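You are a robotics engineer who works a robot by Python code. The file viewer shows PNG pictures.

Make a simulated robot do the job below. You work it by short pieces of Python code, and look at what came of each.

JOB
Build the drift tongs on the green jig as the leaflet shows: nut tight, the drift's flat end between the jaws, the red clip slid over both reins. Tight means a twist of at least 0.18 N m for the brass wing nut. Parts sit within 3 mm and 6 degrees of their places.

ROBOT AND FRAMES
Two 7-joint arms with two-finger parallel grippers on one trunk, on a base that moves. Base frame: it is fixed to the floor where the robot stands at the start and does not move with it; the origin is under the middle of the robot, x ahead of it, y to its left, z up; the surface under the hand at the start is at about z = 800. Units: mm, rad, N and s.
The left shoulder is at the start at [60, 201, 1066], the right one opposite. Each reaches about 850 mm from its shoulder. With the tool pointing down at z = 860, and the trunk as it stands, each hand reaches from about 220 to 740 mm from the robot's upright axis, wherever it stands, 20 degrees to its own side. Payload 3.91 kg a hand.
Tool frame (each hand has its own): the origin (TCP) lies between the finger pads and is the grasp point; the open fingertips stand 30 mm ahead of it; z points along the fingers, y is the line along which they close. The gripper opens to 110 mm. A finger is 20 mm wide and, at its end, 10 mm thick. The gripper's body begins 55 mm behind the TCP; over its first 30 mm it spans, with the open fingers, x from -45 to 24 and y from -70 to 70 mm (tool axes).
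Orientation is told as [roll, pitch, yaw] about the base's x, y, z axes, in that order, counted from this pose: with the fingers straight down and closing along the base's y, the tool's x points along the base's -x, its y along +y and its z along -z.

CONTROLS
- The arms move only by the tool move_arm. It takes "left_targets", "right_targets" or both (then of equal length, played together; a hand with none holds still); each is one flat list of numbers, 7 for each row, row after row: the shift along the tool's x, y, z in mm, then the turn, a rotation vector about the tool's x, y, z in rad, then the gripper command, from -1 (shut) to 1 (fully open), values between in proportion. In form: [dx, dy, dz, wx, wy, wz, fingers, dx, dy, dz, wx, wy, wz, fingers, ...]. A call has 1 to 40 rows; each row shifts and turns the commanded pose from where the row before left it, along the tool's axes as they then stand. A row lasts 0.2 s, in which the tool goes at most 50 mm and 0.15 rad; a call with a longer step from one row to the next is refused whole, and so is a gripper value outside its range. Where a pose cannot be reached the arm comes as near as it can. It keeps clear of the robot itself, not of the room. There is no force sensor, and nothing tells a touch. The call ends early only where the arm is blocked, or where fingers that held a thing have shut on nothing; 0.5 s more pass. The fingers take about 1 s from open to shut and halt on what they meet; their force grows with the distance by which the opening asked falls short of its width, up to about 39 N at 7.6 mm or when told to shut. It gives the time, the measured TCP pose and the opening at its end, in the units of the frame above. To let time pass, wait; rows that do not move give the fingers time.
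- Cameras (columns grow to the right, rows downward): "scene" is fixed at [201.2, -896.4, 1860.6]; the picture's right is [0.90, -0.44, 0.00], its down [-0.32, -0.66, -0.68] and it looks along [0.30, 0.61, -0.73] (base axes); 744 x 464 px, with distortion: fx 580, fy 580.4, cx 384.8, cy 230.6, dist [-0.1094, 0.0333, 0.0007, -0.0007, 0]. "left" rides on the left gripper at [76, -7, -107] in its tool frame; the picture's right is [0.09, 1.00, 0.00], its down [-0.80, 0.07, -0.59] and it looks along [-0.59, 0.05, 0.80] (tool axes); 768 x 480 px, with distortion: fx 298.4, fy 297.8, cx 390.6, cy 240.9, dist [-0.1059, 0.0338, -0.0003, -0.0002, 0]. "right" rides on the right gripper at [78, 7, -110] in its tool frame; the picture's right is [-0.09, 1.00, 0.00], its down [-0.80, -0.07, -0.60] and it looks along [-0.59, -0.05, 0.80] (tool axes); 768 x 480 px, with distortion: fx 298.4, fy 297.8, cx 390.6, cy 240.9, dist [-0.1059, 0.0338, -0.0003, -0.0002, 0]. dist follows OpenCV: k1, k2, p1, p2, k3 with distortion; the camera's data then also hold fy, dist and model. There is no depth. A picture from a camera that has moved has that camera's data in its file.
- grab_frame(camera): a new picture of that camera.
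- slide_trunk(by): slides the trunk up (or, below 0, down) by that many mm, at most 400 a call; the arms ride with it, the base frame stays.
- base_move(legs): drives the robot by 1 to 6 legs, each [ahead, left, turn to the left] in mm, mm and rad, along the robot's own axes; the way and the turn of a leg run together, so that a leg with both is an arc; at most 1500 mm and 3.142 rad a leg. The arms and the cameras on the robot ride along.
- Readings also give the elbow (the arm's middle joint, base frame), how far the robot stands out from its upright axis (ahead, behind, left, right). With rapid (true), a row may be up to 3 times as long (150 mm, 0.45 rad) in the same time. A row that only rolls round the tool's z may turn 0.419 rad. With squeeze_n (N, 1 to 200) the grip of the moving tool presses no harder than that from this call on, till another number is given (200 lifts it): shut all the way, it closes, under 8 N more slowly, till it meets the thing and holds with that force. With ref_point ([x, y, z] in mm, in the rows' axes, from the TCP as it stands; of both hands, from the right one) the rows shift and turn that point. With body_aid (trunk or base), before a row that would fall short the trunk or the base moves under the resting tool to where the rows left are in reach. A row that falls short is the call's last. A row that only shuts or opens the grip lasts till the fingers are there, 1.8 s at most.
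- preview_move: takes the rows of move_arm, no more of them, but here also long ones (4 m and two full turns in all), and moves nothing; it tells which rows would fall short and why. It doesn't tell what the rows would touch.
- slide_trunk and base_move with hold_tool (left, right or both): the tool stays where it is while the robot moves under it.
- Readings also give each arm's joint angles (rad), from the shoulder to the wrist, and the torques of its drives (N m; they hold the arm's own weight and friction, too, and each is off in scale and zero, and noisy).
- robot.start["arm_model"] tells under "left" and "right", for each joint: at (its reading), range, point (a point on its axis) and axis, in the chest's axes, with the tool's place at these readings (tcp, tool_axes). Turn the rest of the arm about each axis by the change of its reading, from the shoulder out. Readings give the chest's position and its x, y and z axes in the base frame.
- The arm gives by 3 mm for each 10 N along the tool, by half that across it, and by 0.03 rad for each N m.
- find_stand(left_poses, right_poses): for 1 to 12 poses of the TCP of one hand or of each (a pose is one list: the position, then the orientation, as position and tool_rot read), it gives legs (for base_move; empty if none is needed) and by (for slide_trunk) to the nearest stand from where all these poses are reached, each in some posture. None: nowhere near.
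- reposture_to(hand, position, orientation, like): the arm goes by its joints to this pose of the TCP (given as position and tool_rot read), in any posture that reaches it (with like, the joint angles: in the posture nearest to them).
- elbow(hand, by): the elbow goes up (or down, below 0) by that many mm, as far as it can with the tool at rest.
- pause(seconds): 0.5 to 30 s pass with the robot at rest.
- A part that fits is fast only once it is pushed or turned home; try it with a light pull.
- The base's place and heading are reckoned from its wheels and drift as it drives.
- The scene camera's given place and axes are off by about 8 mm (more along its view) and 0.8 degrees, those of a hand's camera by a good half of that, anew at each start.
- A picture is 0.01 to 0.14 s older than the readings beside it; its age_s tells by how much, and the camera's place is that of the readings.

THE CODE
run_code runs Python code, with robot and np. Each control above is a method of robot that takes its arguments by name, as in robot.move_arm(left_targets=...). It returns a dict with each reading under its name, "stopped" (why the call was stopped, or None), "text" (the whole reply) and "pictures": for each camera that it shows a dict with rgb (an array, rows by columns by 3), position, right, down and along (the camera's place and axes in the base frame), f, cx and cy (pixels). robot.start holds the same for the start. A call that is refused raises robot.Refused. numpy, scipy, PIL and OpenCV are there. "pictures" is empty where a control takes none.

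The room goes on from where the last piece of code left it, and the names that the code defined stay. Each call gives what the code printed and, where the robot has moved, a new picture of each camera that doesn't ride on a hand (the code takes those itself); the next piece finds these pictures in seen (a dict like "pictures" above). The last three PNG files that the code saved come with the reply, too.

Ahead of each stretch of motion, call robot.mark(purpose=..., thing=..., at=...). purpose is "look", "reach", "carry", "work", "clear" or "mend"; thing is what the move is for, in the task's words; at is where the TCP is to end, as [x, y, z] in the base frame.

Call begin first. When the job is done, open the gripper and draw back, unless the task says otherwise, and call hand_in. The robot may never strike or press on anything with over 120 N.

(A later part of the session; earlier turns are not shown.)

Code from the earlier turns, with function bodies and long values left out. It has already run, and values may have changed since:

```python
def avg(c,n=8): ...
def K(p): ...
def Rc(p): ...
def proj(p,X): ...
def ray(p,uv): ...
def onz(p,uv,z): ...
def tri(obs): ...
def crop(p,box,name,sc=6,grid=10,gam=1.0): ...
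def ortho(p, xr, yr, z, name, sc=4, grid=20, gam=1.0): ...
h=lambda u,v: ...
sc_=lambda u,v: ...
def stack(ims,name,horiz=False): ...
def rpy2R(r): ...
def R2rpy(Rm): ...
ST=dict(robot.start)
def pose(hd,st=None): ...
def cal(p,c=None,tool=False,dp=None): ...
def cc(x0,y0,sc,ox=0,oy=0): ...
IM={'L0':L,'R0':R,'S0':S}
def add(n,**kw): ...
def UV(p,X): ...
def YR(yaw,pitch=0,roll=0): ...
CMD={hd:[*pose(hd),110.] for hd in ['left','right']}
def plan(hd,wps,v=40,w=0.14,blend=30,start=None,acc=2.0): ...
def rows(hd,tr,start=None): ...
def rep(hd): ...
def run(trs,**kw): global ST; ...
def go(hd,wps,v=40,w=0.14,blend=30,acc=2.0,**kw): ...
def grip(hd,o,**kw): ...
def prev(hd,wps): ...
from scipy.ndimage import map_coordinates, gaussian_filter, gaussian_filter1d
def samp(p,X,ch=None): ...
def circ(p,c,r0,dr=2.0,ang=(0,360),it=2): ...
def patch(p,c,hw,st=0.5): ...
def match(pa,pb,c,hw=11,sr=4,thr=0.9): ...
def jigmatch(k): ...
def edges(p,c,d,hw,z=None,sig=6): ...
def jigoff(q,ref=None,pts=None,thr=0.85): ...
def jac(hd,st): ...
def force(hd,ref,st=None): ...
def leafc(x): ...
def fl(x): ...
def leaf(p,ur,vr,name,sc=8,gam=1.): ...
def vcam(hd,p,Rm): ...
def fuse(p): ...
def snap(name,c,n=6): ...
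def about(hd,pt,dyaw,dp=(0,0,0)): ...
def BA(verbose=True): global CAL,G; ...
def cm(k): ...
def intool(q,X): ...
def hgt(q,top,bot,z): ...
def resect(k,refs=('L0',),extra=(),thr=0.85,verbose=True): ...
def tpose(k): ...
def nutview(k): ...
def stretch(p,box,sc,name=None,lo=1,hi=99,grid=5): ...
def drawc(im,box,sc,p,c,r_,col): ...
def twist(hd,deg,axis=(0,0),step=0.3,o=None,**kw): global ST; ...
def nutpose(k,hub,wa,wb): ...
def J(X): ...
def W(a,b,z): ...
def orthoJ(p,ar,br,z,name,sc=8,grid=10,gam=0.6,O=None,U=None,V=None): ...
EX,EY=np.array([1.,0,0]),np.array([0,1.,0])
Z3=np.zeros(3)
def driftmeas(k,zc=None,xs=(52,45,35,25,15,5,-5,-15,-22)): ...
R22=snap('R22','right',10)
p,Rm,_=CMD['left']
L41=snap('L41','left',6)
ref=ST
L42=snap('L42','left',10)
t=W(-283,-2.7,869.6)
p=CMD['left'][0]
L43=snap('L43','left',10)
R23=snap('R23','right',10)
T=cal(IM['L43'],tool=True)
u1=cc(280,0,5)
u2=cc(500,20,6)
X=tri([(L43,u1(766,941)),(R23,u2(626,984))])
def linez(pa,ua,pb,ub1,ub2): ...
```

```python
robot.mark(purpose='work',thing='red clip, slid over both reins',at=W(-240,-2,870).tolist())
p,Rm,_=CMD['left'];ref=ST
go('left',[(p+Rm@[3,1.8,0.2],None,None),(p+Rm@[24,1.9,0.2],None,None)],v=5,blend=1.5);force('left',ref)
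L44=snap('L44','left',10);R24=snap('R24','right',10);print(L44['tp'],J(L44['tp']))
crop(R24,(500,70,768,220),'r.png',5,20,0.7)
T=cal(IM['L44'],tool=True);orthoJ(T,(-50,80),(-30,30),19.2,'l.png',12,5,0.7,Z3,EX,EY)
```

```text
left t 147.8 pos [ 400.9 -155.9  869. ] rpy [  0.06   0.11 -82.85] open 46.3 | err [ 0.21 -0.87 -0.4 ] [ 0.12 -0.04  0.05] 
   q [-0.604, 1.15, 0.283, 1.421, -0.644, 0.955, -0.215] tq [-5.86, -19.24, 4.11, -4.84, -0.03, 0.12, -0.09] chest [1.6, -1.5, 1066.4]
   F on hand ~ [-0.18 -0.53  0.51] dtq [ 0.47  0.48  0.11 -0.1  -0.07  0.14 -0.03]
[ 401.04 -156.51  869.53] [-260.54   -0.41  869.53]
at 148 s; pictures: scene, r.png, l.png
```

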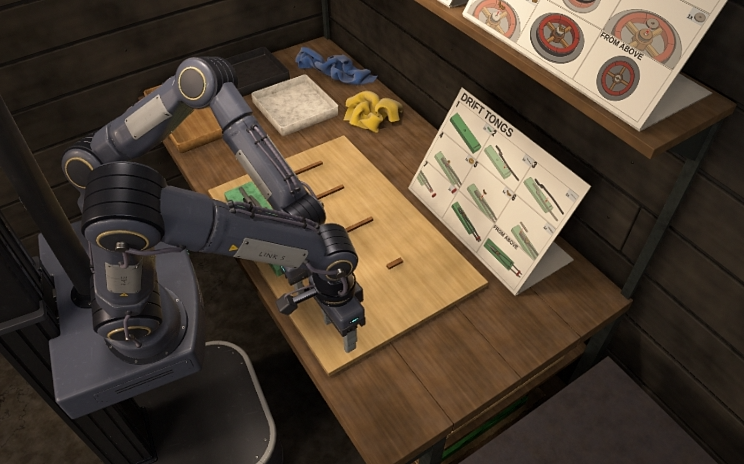

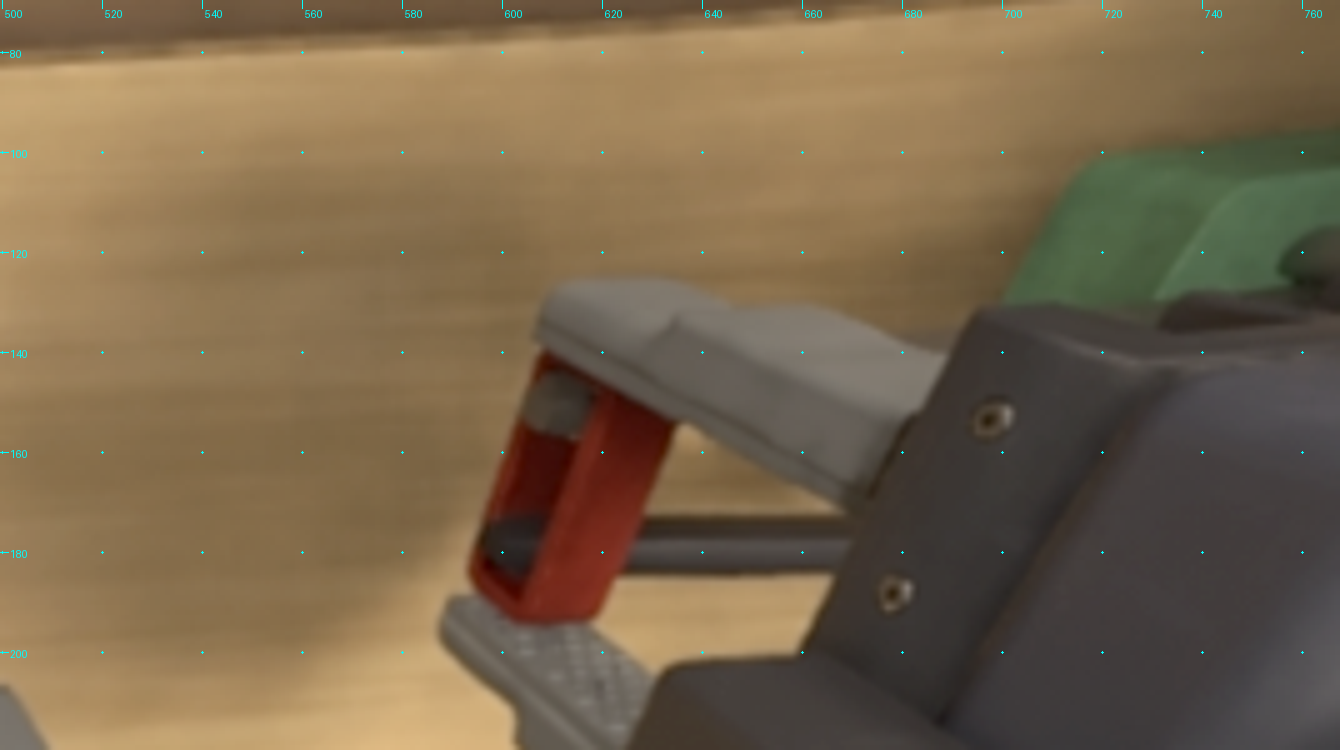

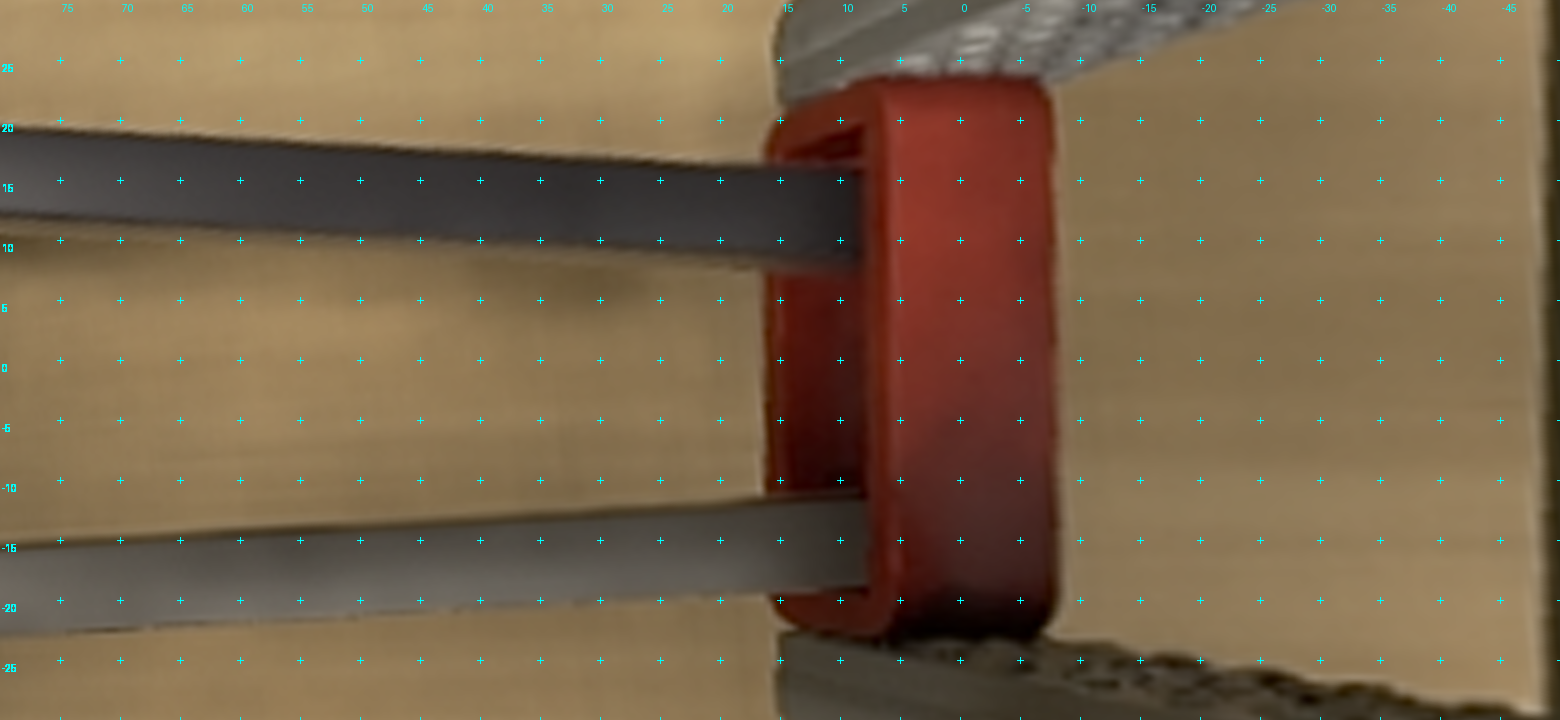

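```python
p,Rm,_=CMD['left'];ref=ST
go('left',[(p+Rm@[18.4,-0.8,0],None,None)],v=5);force('left',ref)
L45=snap('L45','left',10);R25=snap('R25','right',10);print(L45['tp'],J(L45['tp']))
stack([orthoJ(q,(-290,-200),(-32,32),851,None,9,5,0.7) for q in (R22,R25)],'r.png',True)
T=cal(IM['L45'],tool=True);orthoJ(T,(-45,95),(-30,30),19.2,'l.png',12,5,0.7,Z3,EX,EY)
orthoJ(L45,(-285,-140),(-45,45),838.3,'s.png',10,5,0.7)
```

```text
left t 149.2 pos [ 398.2 -139.4  870.3] rpy [  0.11   0.11 -82.85] open 46.3 | err [ 0.58 -2.53  0.9 ] [ 0.13 -0.1   0.05] 
   q [-0.581, 1.11, 0.274, 1.496, -0.653, 0.92, -0.211] tq [-6.08, -18.99, 4.47, -4.45, 0.04, 0.1, -0.07] chest [1.7, -1.4, 1066.4]
   F on hand ~ [0.64 0.27 0.34] dtq [-0.22  0.25  0.36  0.39  0.07 -0.02  0.02]
[ 397.84 -139.31  871.03] [-243.06   -1.27  871.03]
at 149 s; pictures: scene, r.png, l.png, s.png
```

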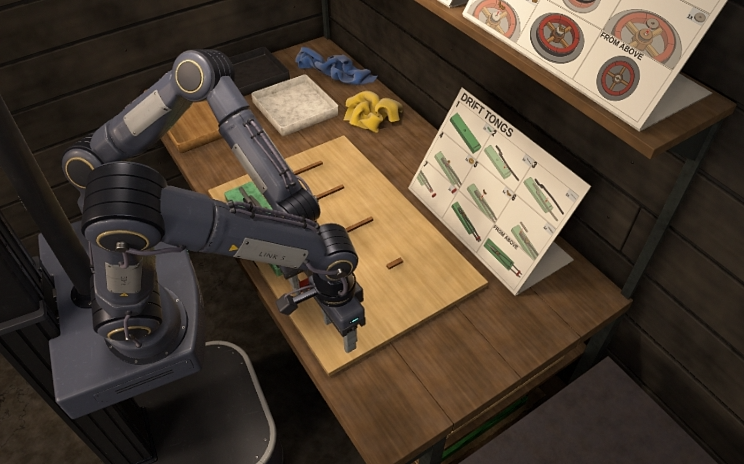

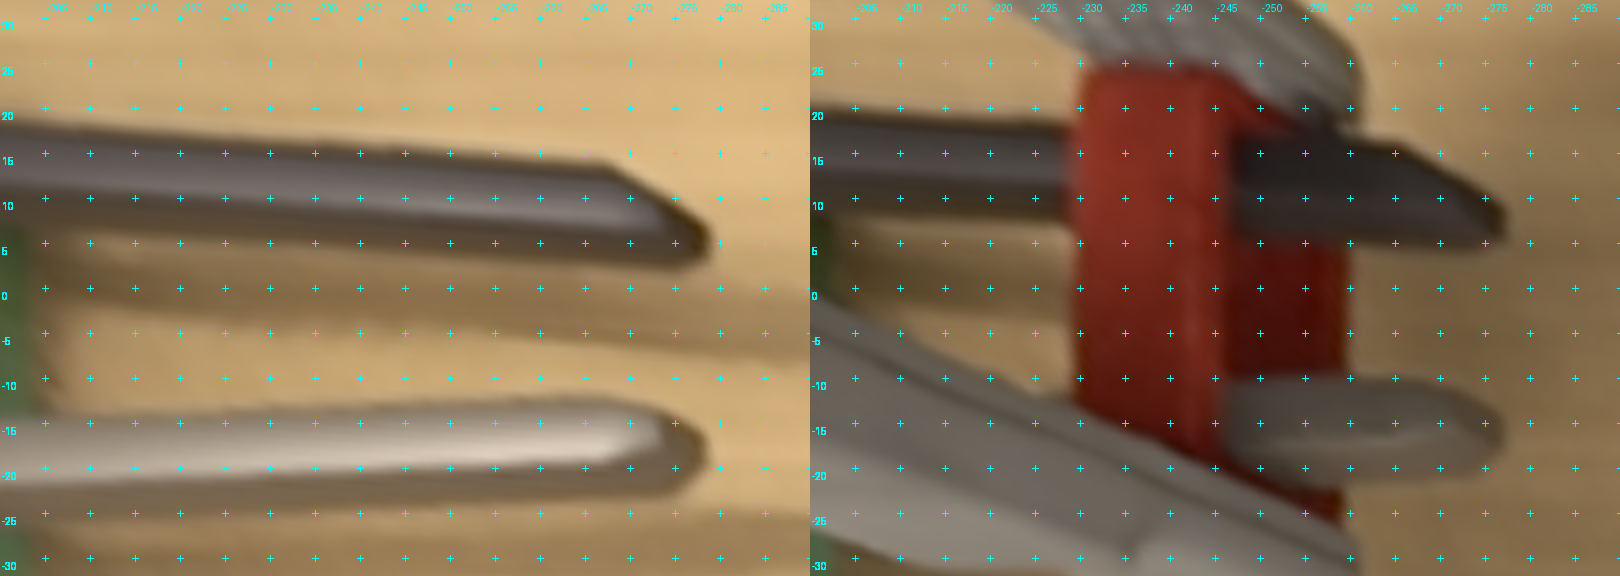

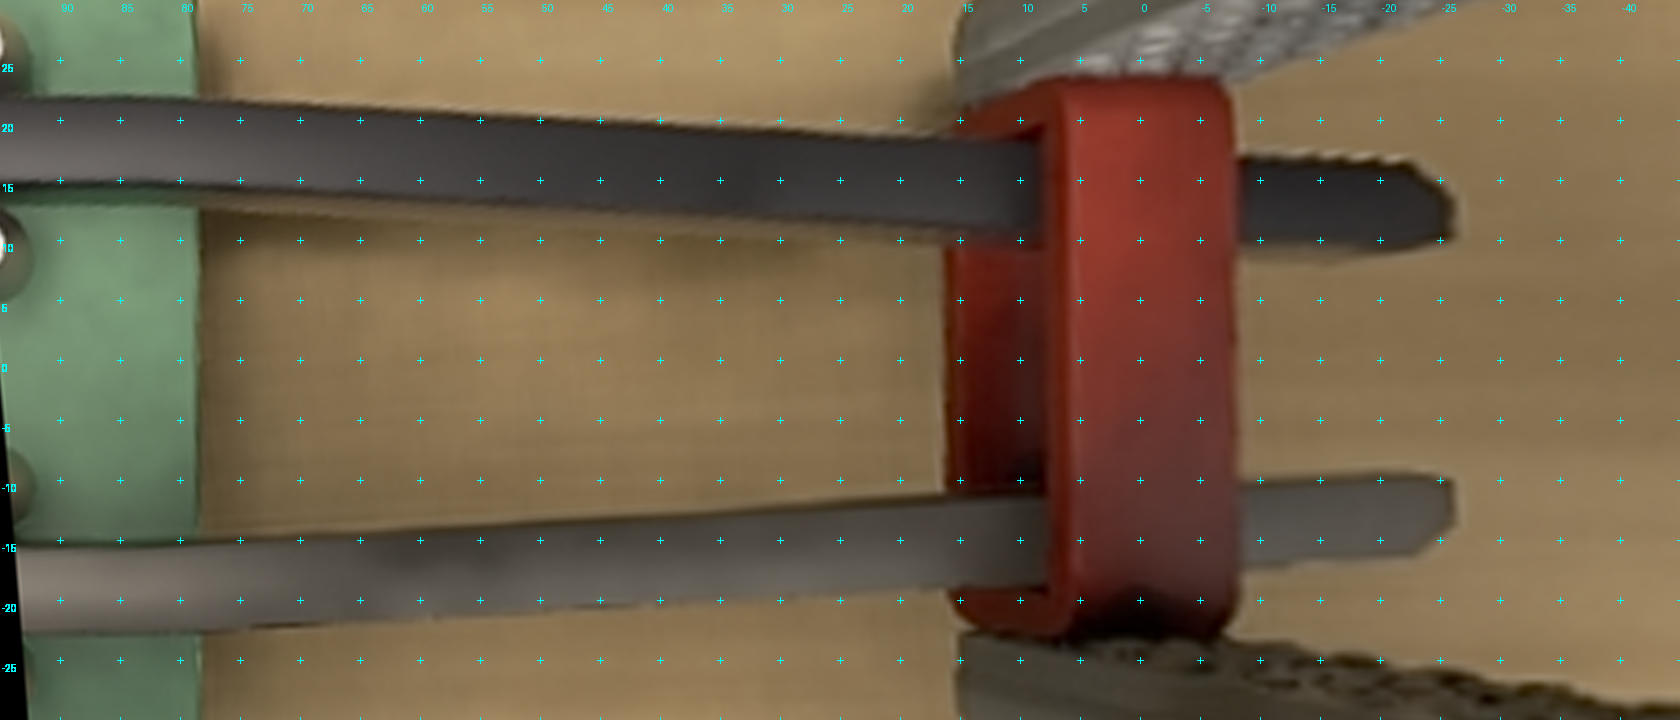

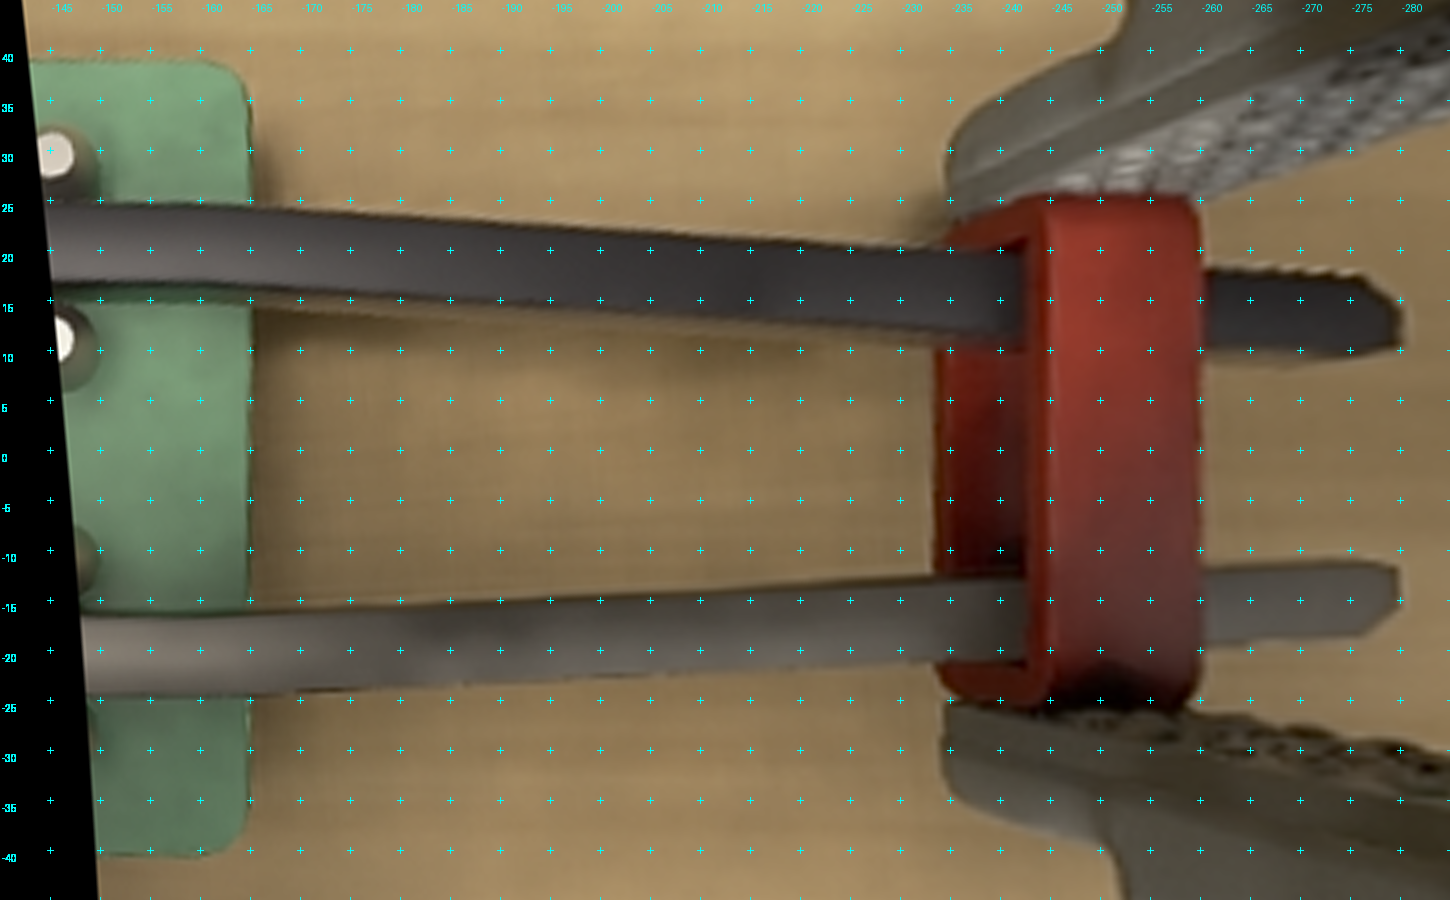

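```python
p,Rm,_=CMD['left'];ref=ST
go('left',[(p+Rm@[1.8,0,0.8],None,None)],v=5);force('left',ref)
L46=snap('L46','left',10);R26=snap('R26','right',10);print(L46['tp'],J(L46['tp']))
stack([crop(IM[k],(580,100,768,205),None,6,20,0.7) for k in ('R25','R26')],'r.png')
T=cal(IM['L46'],tool=True);orthoJ(T,(-45,95),(-30,30),19.2,'l.png',12,5,0.7,Z3,EX,EY)
orthoJ(L46,(-285,-140),(-45,45),838.3,'s.png',10,5,0.7)
```

```text
left t 150.0 pos [ 396.4 -137.   869.5] rpy [  0.06   0.23 -82.85] open 46.3 | err [-1.   -1.92  0.9 ] [ 0.23 -0.03  0.05] 
   q [-0.579, 1.108, 0.274, 1.497, -0.653, 0.92, -0.213] tq [-5.81, -18.47, 3.99, -4.55, 0.06, 0.07, -0.04] chest [1.6, -1.4, 1066.4]
   F on hand ~ [-0.36  0.08  1.23] dtq [ 0.27  0.52 -0.48 -0.1   0.02 -0.03  0.03]
[ 396.47 -136.86  869.05] [-240.45   -2.3   869.05]
at 150 s; pictures: scene, r.png, l.png, s.png
```

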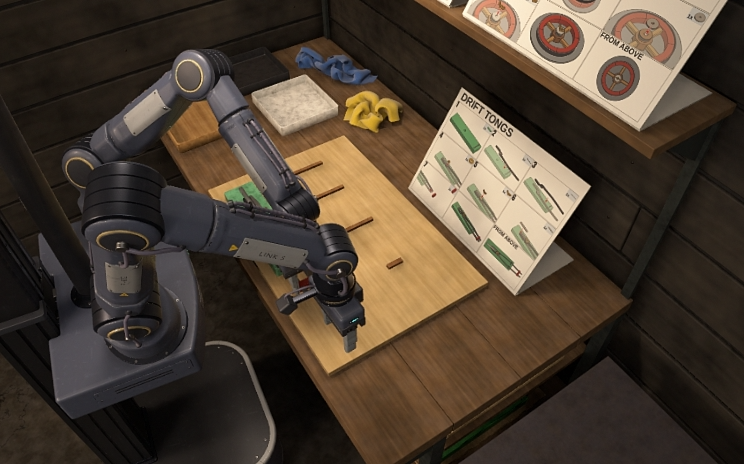

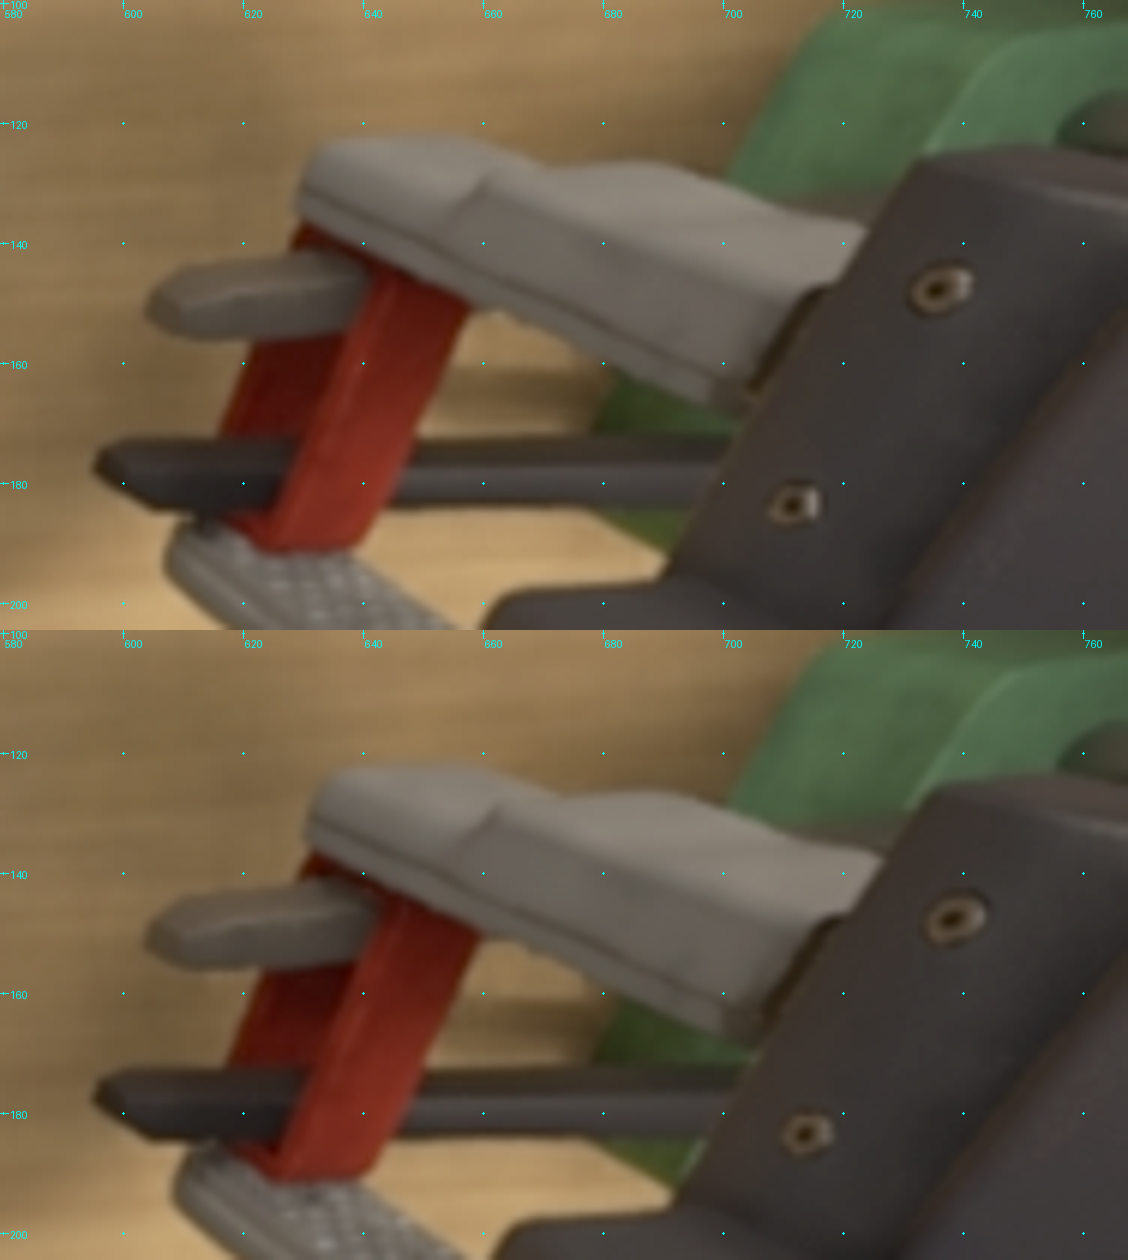

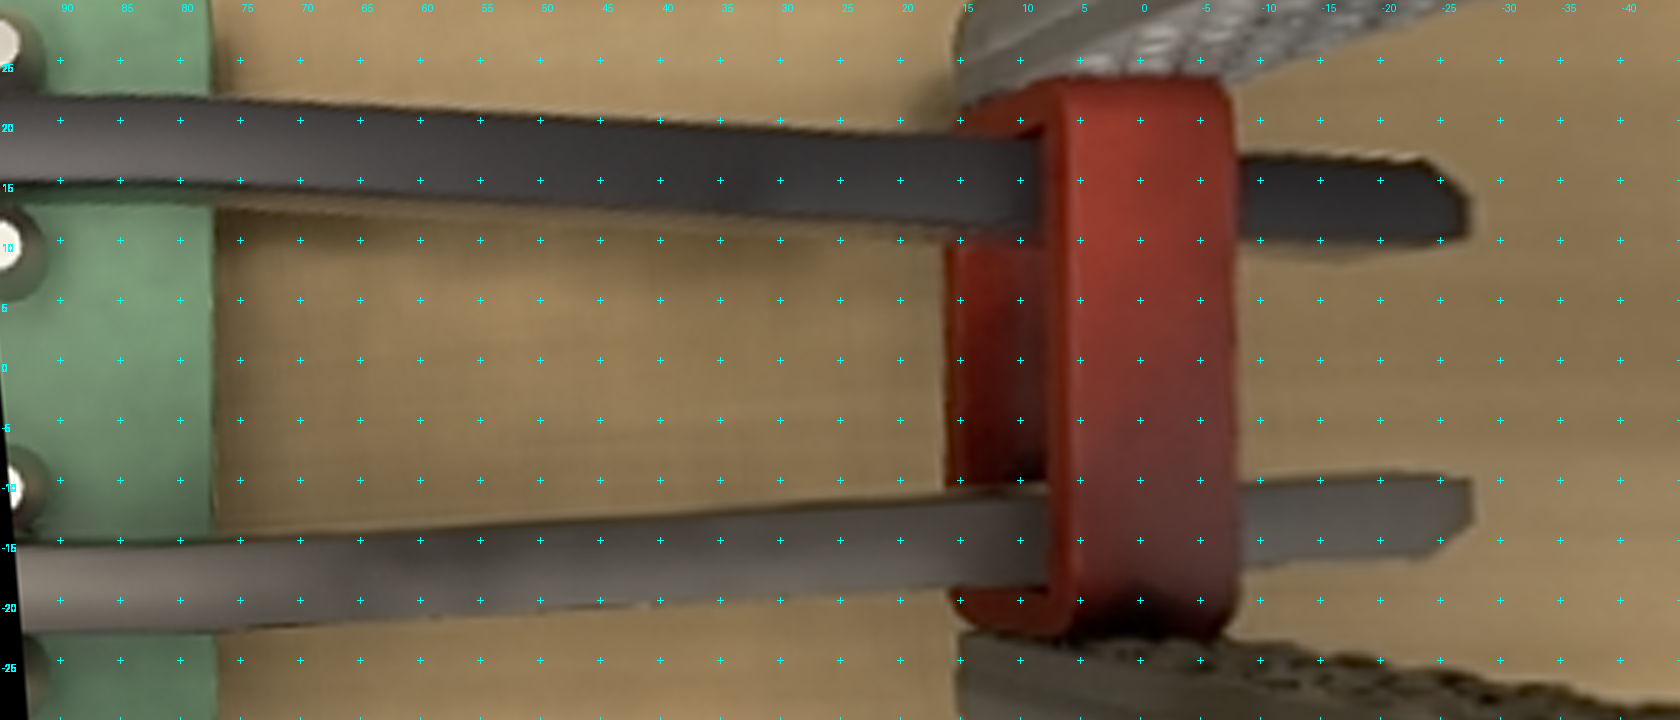

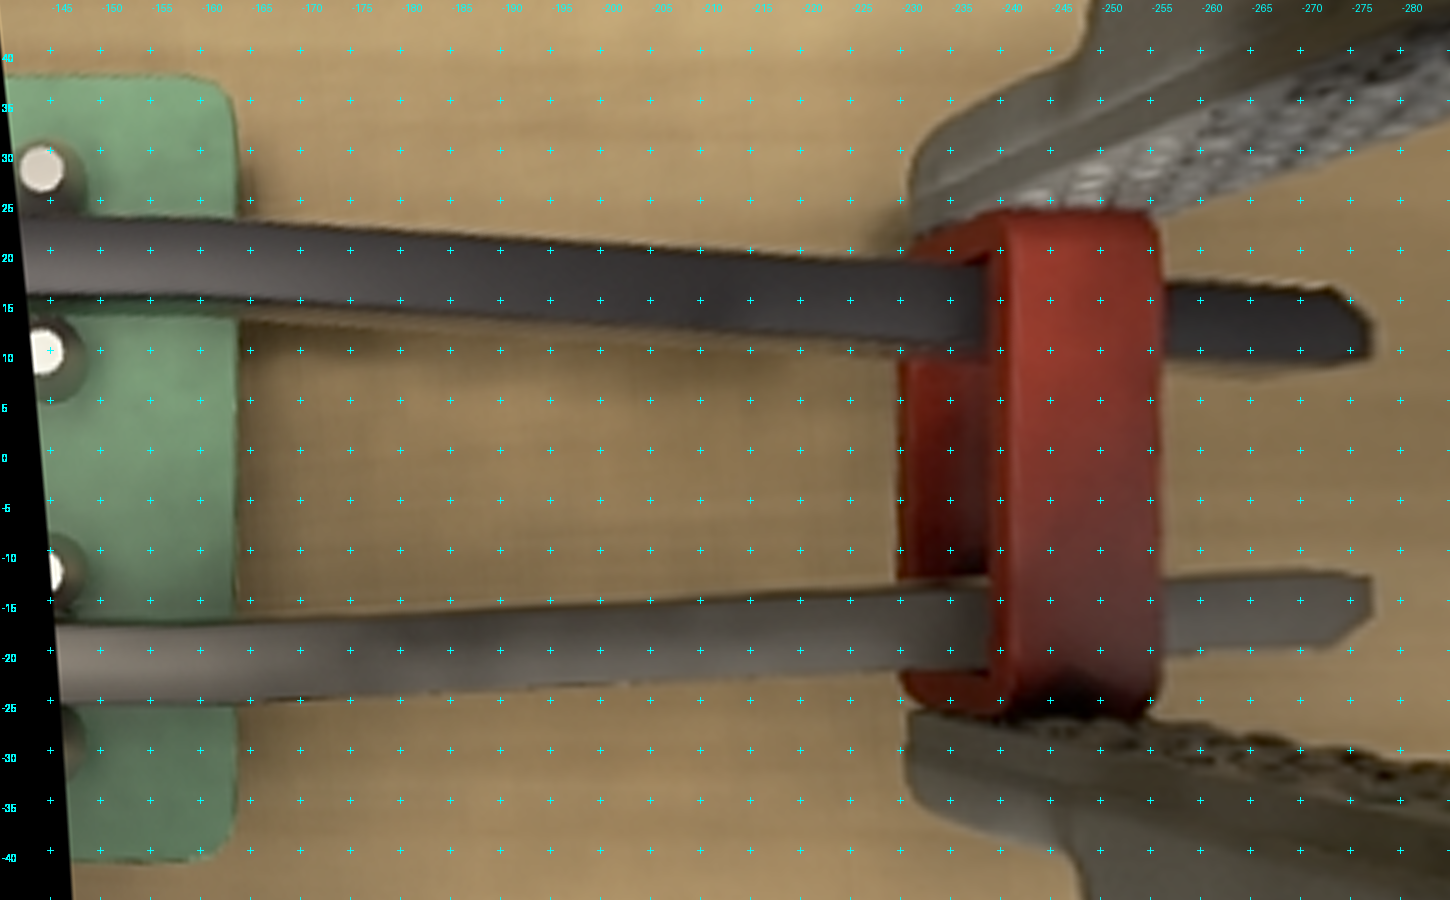

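```python
def clipm(k):
    T=cal(IM[k],tool=True);o=[]
    for c,hw in (([-29,12.5,19.2],6),([-29,-12,19.2],6),([76,0,32],6),([-8,0,19.2],3)):
        t=np.arange(-hw,hw,0.05);v=np.mean([samp(T,np.array(c)+np.outer(t,EX)+s_*EY) for s_ in np.linspace(-1,1,5)],0)
        o.append(c[0]+t[np.linalg.norm(gaussian_filter1d(v,10,axis=0,order=1,mode='nearest'),axis=-1).argmax()])
    print(k,'rein ends, jig end, clip rear (tool x)',np.array(o))
p,Rm,_=CMD['left'];ref=ST
go('left',[(p+Rm@[1.6,0,0],None,None)],v=5);force('left',ref)
L47=snap('L47','left',10)
for k in ['L45','L46','L47']:clipm(k)
```

```text
left t 150.4 pos [ 397.2 -135.2  869.8] rpy [  0.06   0.11 -82.85] open 46.3 | err [-0.   -1.71  1.2 ] [ 0.12 -0.04  0.05] 
   q [-0.576, 1.105, 0.272, 1.504, -0.653, 0.916, -0.213] tq [-5.62, -18.18, 4.16, -4.51, -0.02, 0.04, -0.07] chest [1.6, -1.4, 1066.4]
   F on hand ~ [-0.28  0.11  0.68] dtq [ 0.19  0.29  0.17  0.04 -0.08 -0.03 -0.03]
L45 rein ends, jig end, clip rear (tool x) [-26.2 -26.3  78.3  -8.1]
L46 rein ends, jig end, clip rear (tool x) [-27.55 -27.8   76.85  -8.1 ]
L47 rein ends, jig end, clip rear (tool x) [-29.3  -29.55  75.1   -8.1 ]
at 150 s; pictures: scene
```

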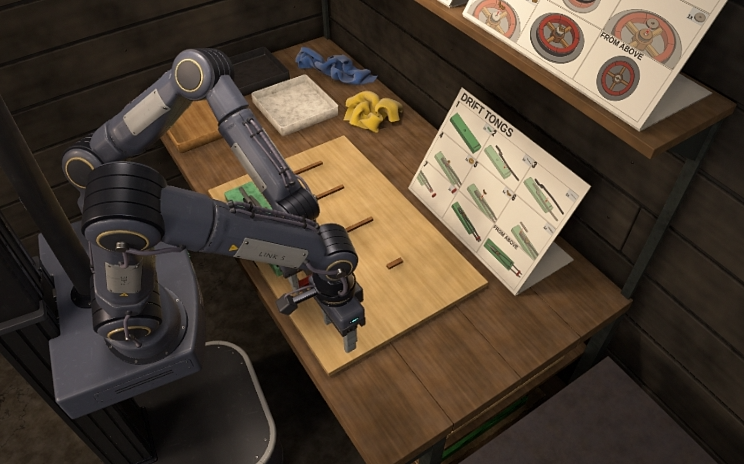

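```python
p,Rm,_=CMD['left'];ref=ST
go('left',[(p+Rm@[-2.1,0,0],None,None)],v=7);force('left',ref)
L48=snap('L48','left',10);clipm('L48')
T=cal(IM['L48'],tool=True);orthoJ(T,(-45,95),(-30,30),19.2,'l.png',12,5,0.7,Z3,EX,EY)
```

```text
left t 151.0 pos [ 397.1 -136.1  870.9] rpy [  0.06   0.23 -82.85] open 46.3 | err [-0.36 -0.53  2.3 ] [ 0.23 -0.03  0.05] 
   q [-0.581, 1.108, 0.274, 1.499, -0.653, 0.918, -0.211] tq [-6.83, -17.63, 4.35, -4.55, -0.02, -0.05, -0.01] chest [1.7, -1.4, 1066.4]
   F on hand ~ [0.37 0.88 0.48] dtq [-1.21  0.55  0.19 -0.04  0.   -0.09  0.06]
L48 rein ends, jig end, clip rear (tool x) [-27.8  -28.    76.65  -8.1 ]
at 151 s; pictures: scene, l.png
```

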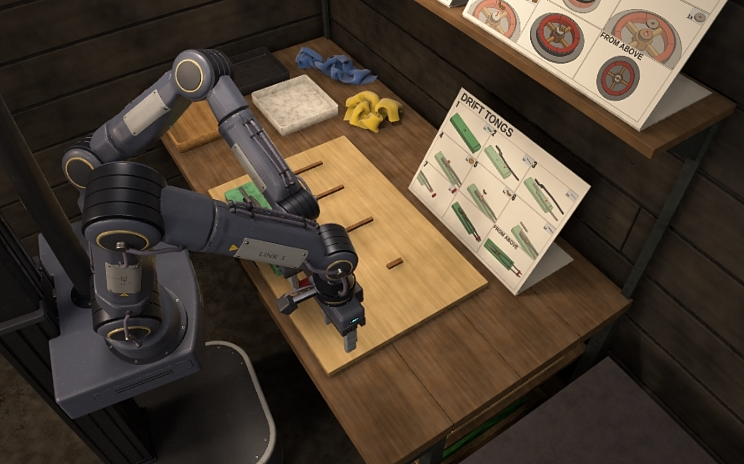

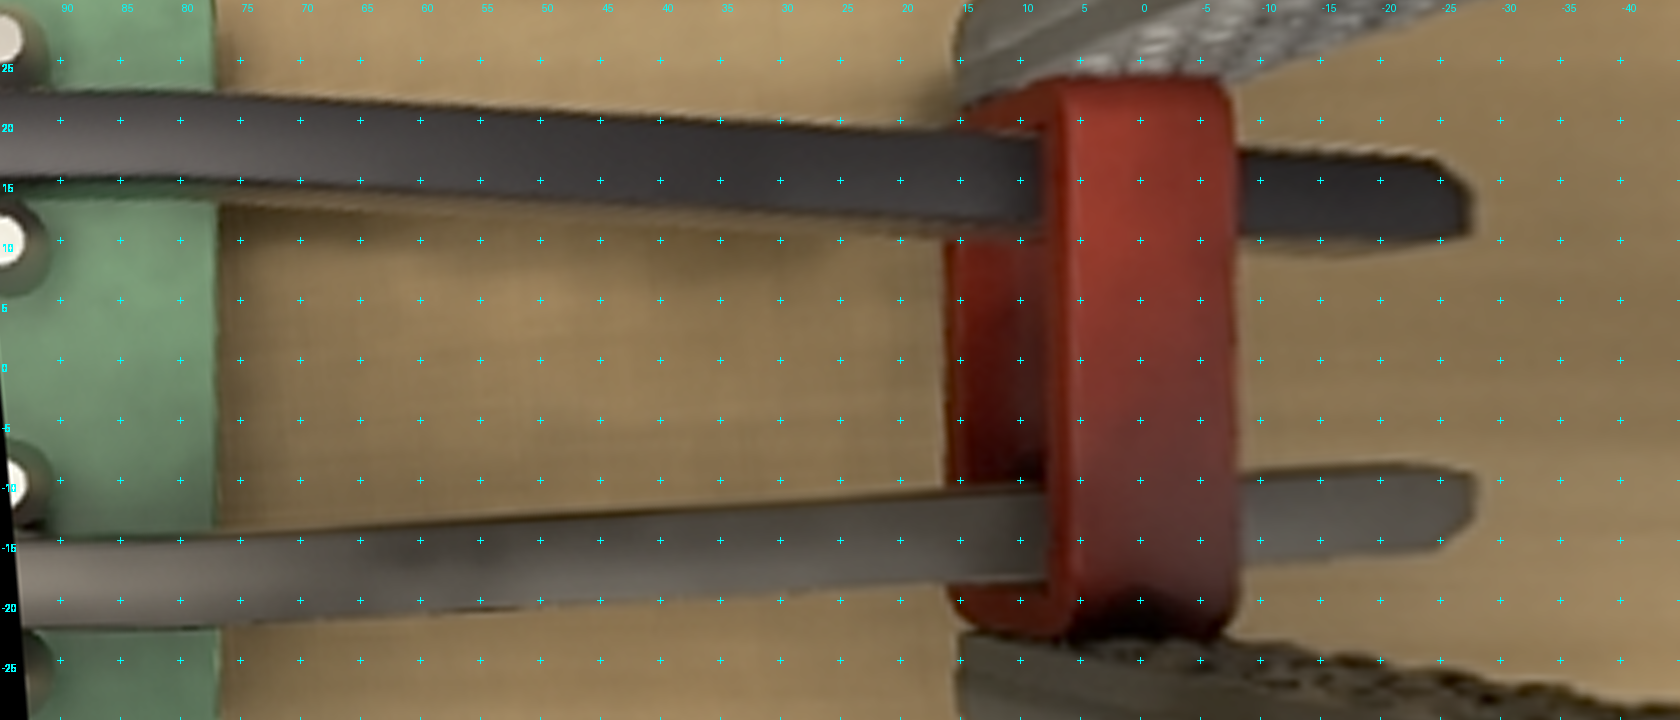

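```python
robot.mark(purpose='clear',thing='red clip',at=[400,50,970])
grip('left',64)
L49=snap('L49','left',10);clipm('L49')
p=CMD['left'][0]
go('left',[([p[0],p[1],925],None,None),([400,50,970],YR(3),90)],v=30,w=0.148,blend=15)
L50=snap('L50','left',16);R27=snap('R27','right',10);L50=resect('L50',refs=('L0','L31','R17'))
crop(L50,(0,0,768,300),'l.png',2,50,0.8)
stack([orthoJ(L50,(-290,150),(-45,45),849,None,4,20,0.7),orthoJ(L50,(-20,145),(-25,25),844.3,None,10,5,0.7),orthoJ(L50,(-20,145),(-25,25),851,None,10,5,0.7)],'r.png')
stack([orthoJ(L50,(-290,-130),(-35,35),854,None,10,5,0.7),orthoJ(R27,(-290,-130),(-35,35),854,None,10,5,0.7)],'s.png')
```

```text
left t 151.8 pos [ 396.9 -137.   870.3] rpy [  0.06   0.23 -82.85] open 64.3 | err [-0.56 -1.43  1.7 ] [ 0.23 -0.03  0.05] 
   q [-0.581, 1.108, 0.274, 1.497, -0.651, 0.922, -0.213] tq [-6.1, -17.64, 4.14, -4.11, -0.03, -0.06, -0.04] chest [1.6, -1.4, 1066.4]
L49 rein ends, jig end, clip rear (tool x) [-27.   -27.05  77.25  -7.25]
left t 155.2 pos [400.3  48.8 970.6] rpy [-0.23 -0.11  2.92] open 90.3 | err [ 0.3 -1.2  0.6] [-0.22 -0.13 -0.08] 
   q [-0.543, 0.557, -0.07, 1.871, -0.346, 0.906, 0.773] tq [-5.84, -10.85, 2.27, -4.6, -0.11, 0.0, -0.01] chest [2.3, -0.7, 1066.7]
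L50 21 dp [0.34 0.28 0.13] [-0.06 -0.04 -0.01] rms px 0.34
at 155 s; pictures: scene, l.png, r.png, s.png
```

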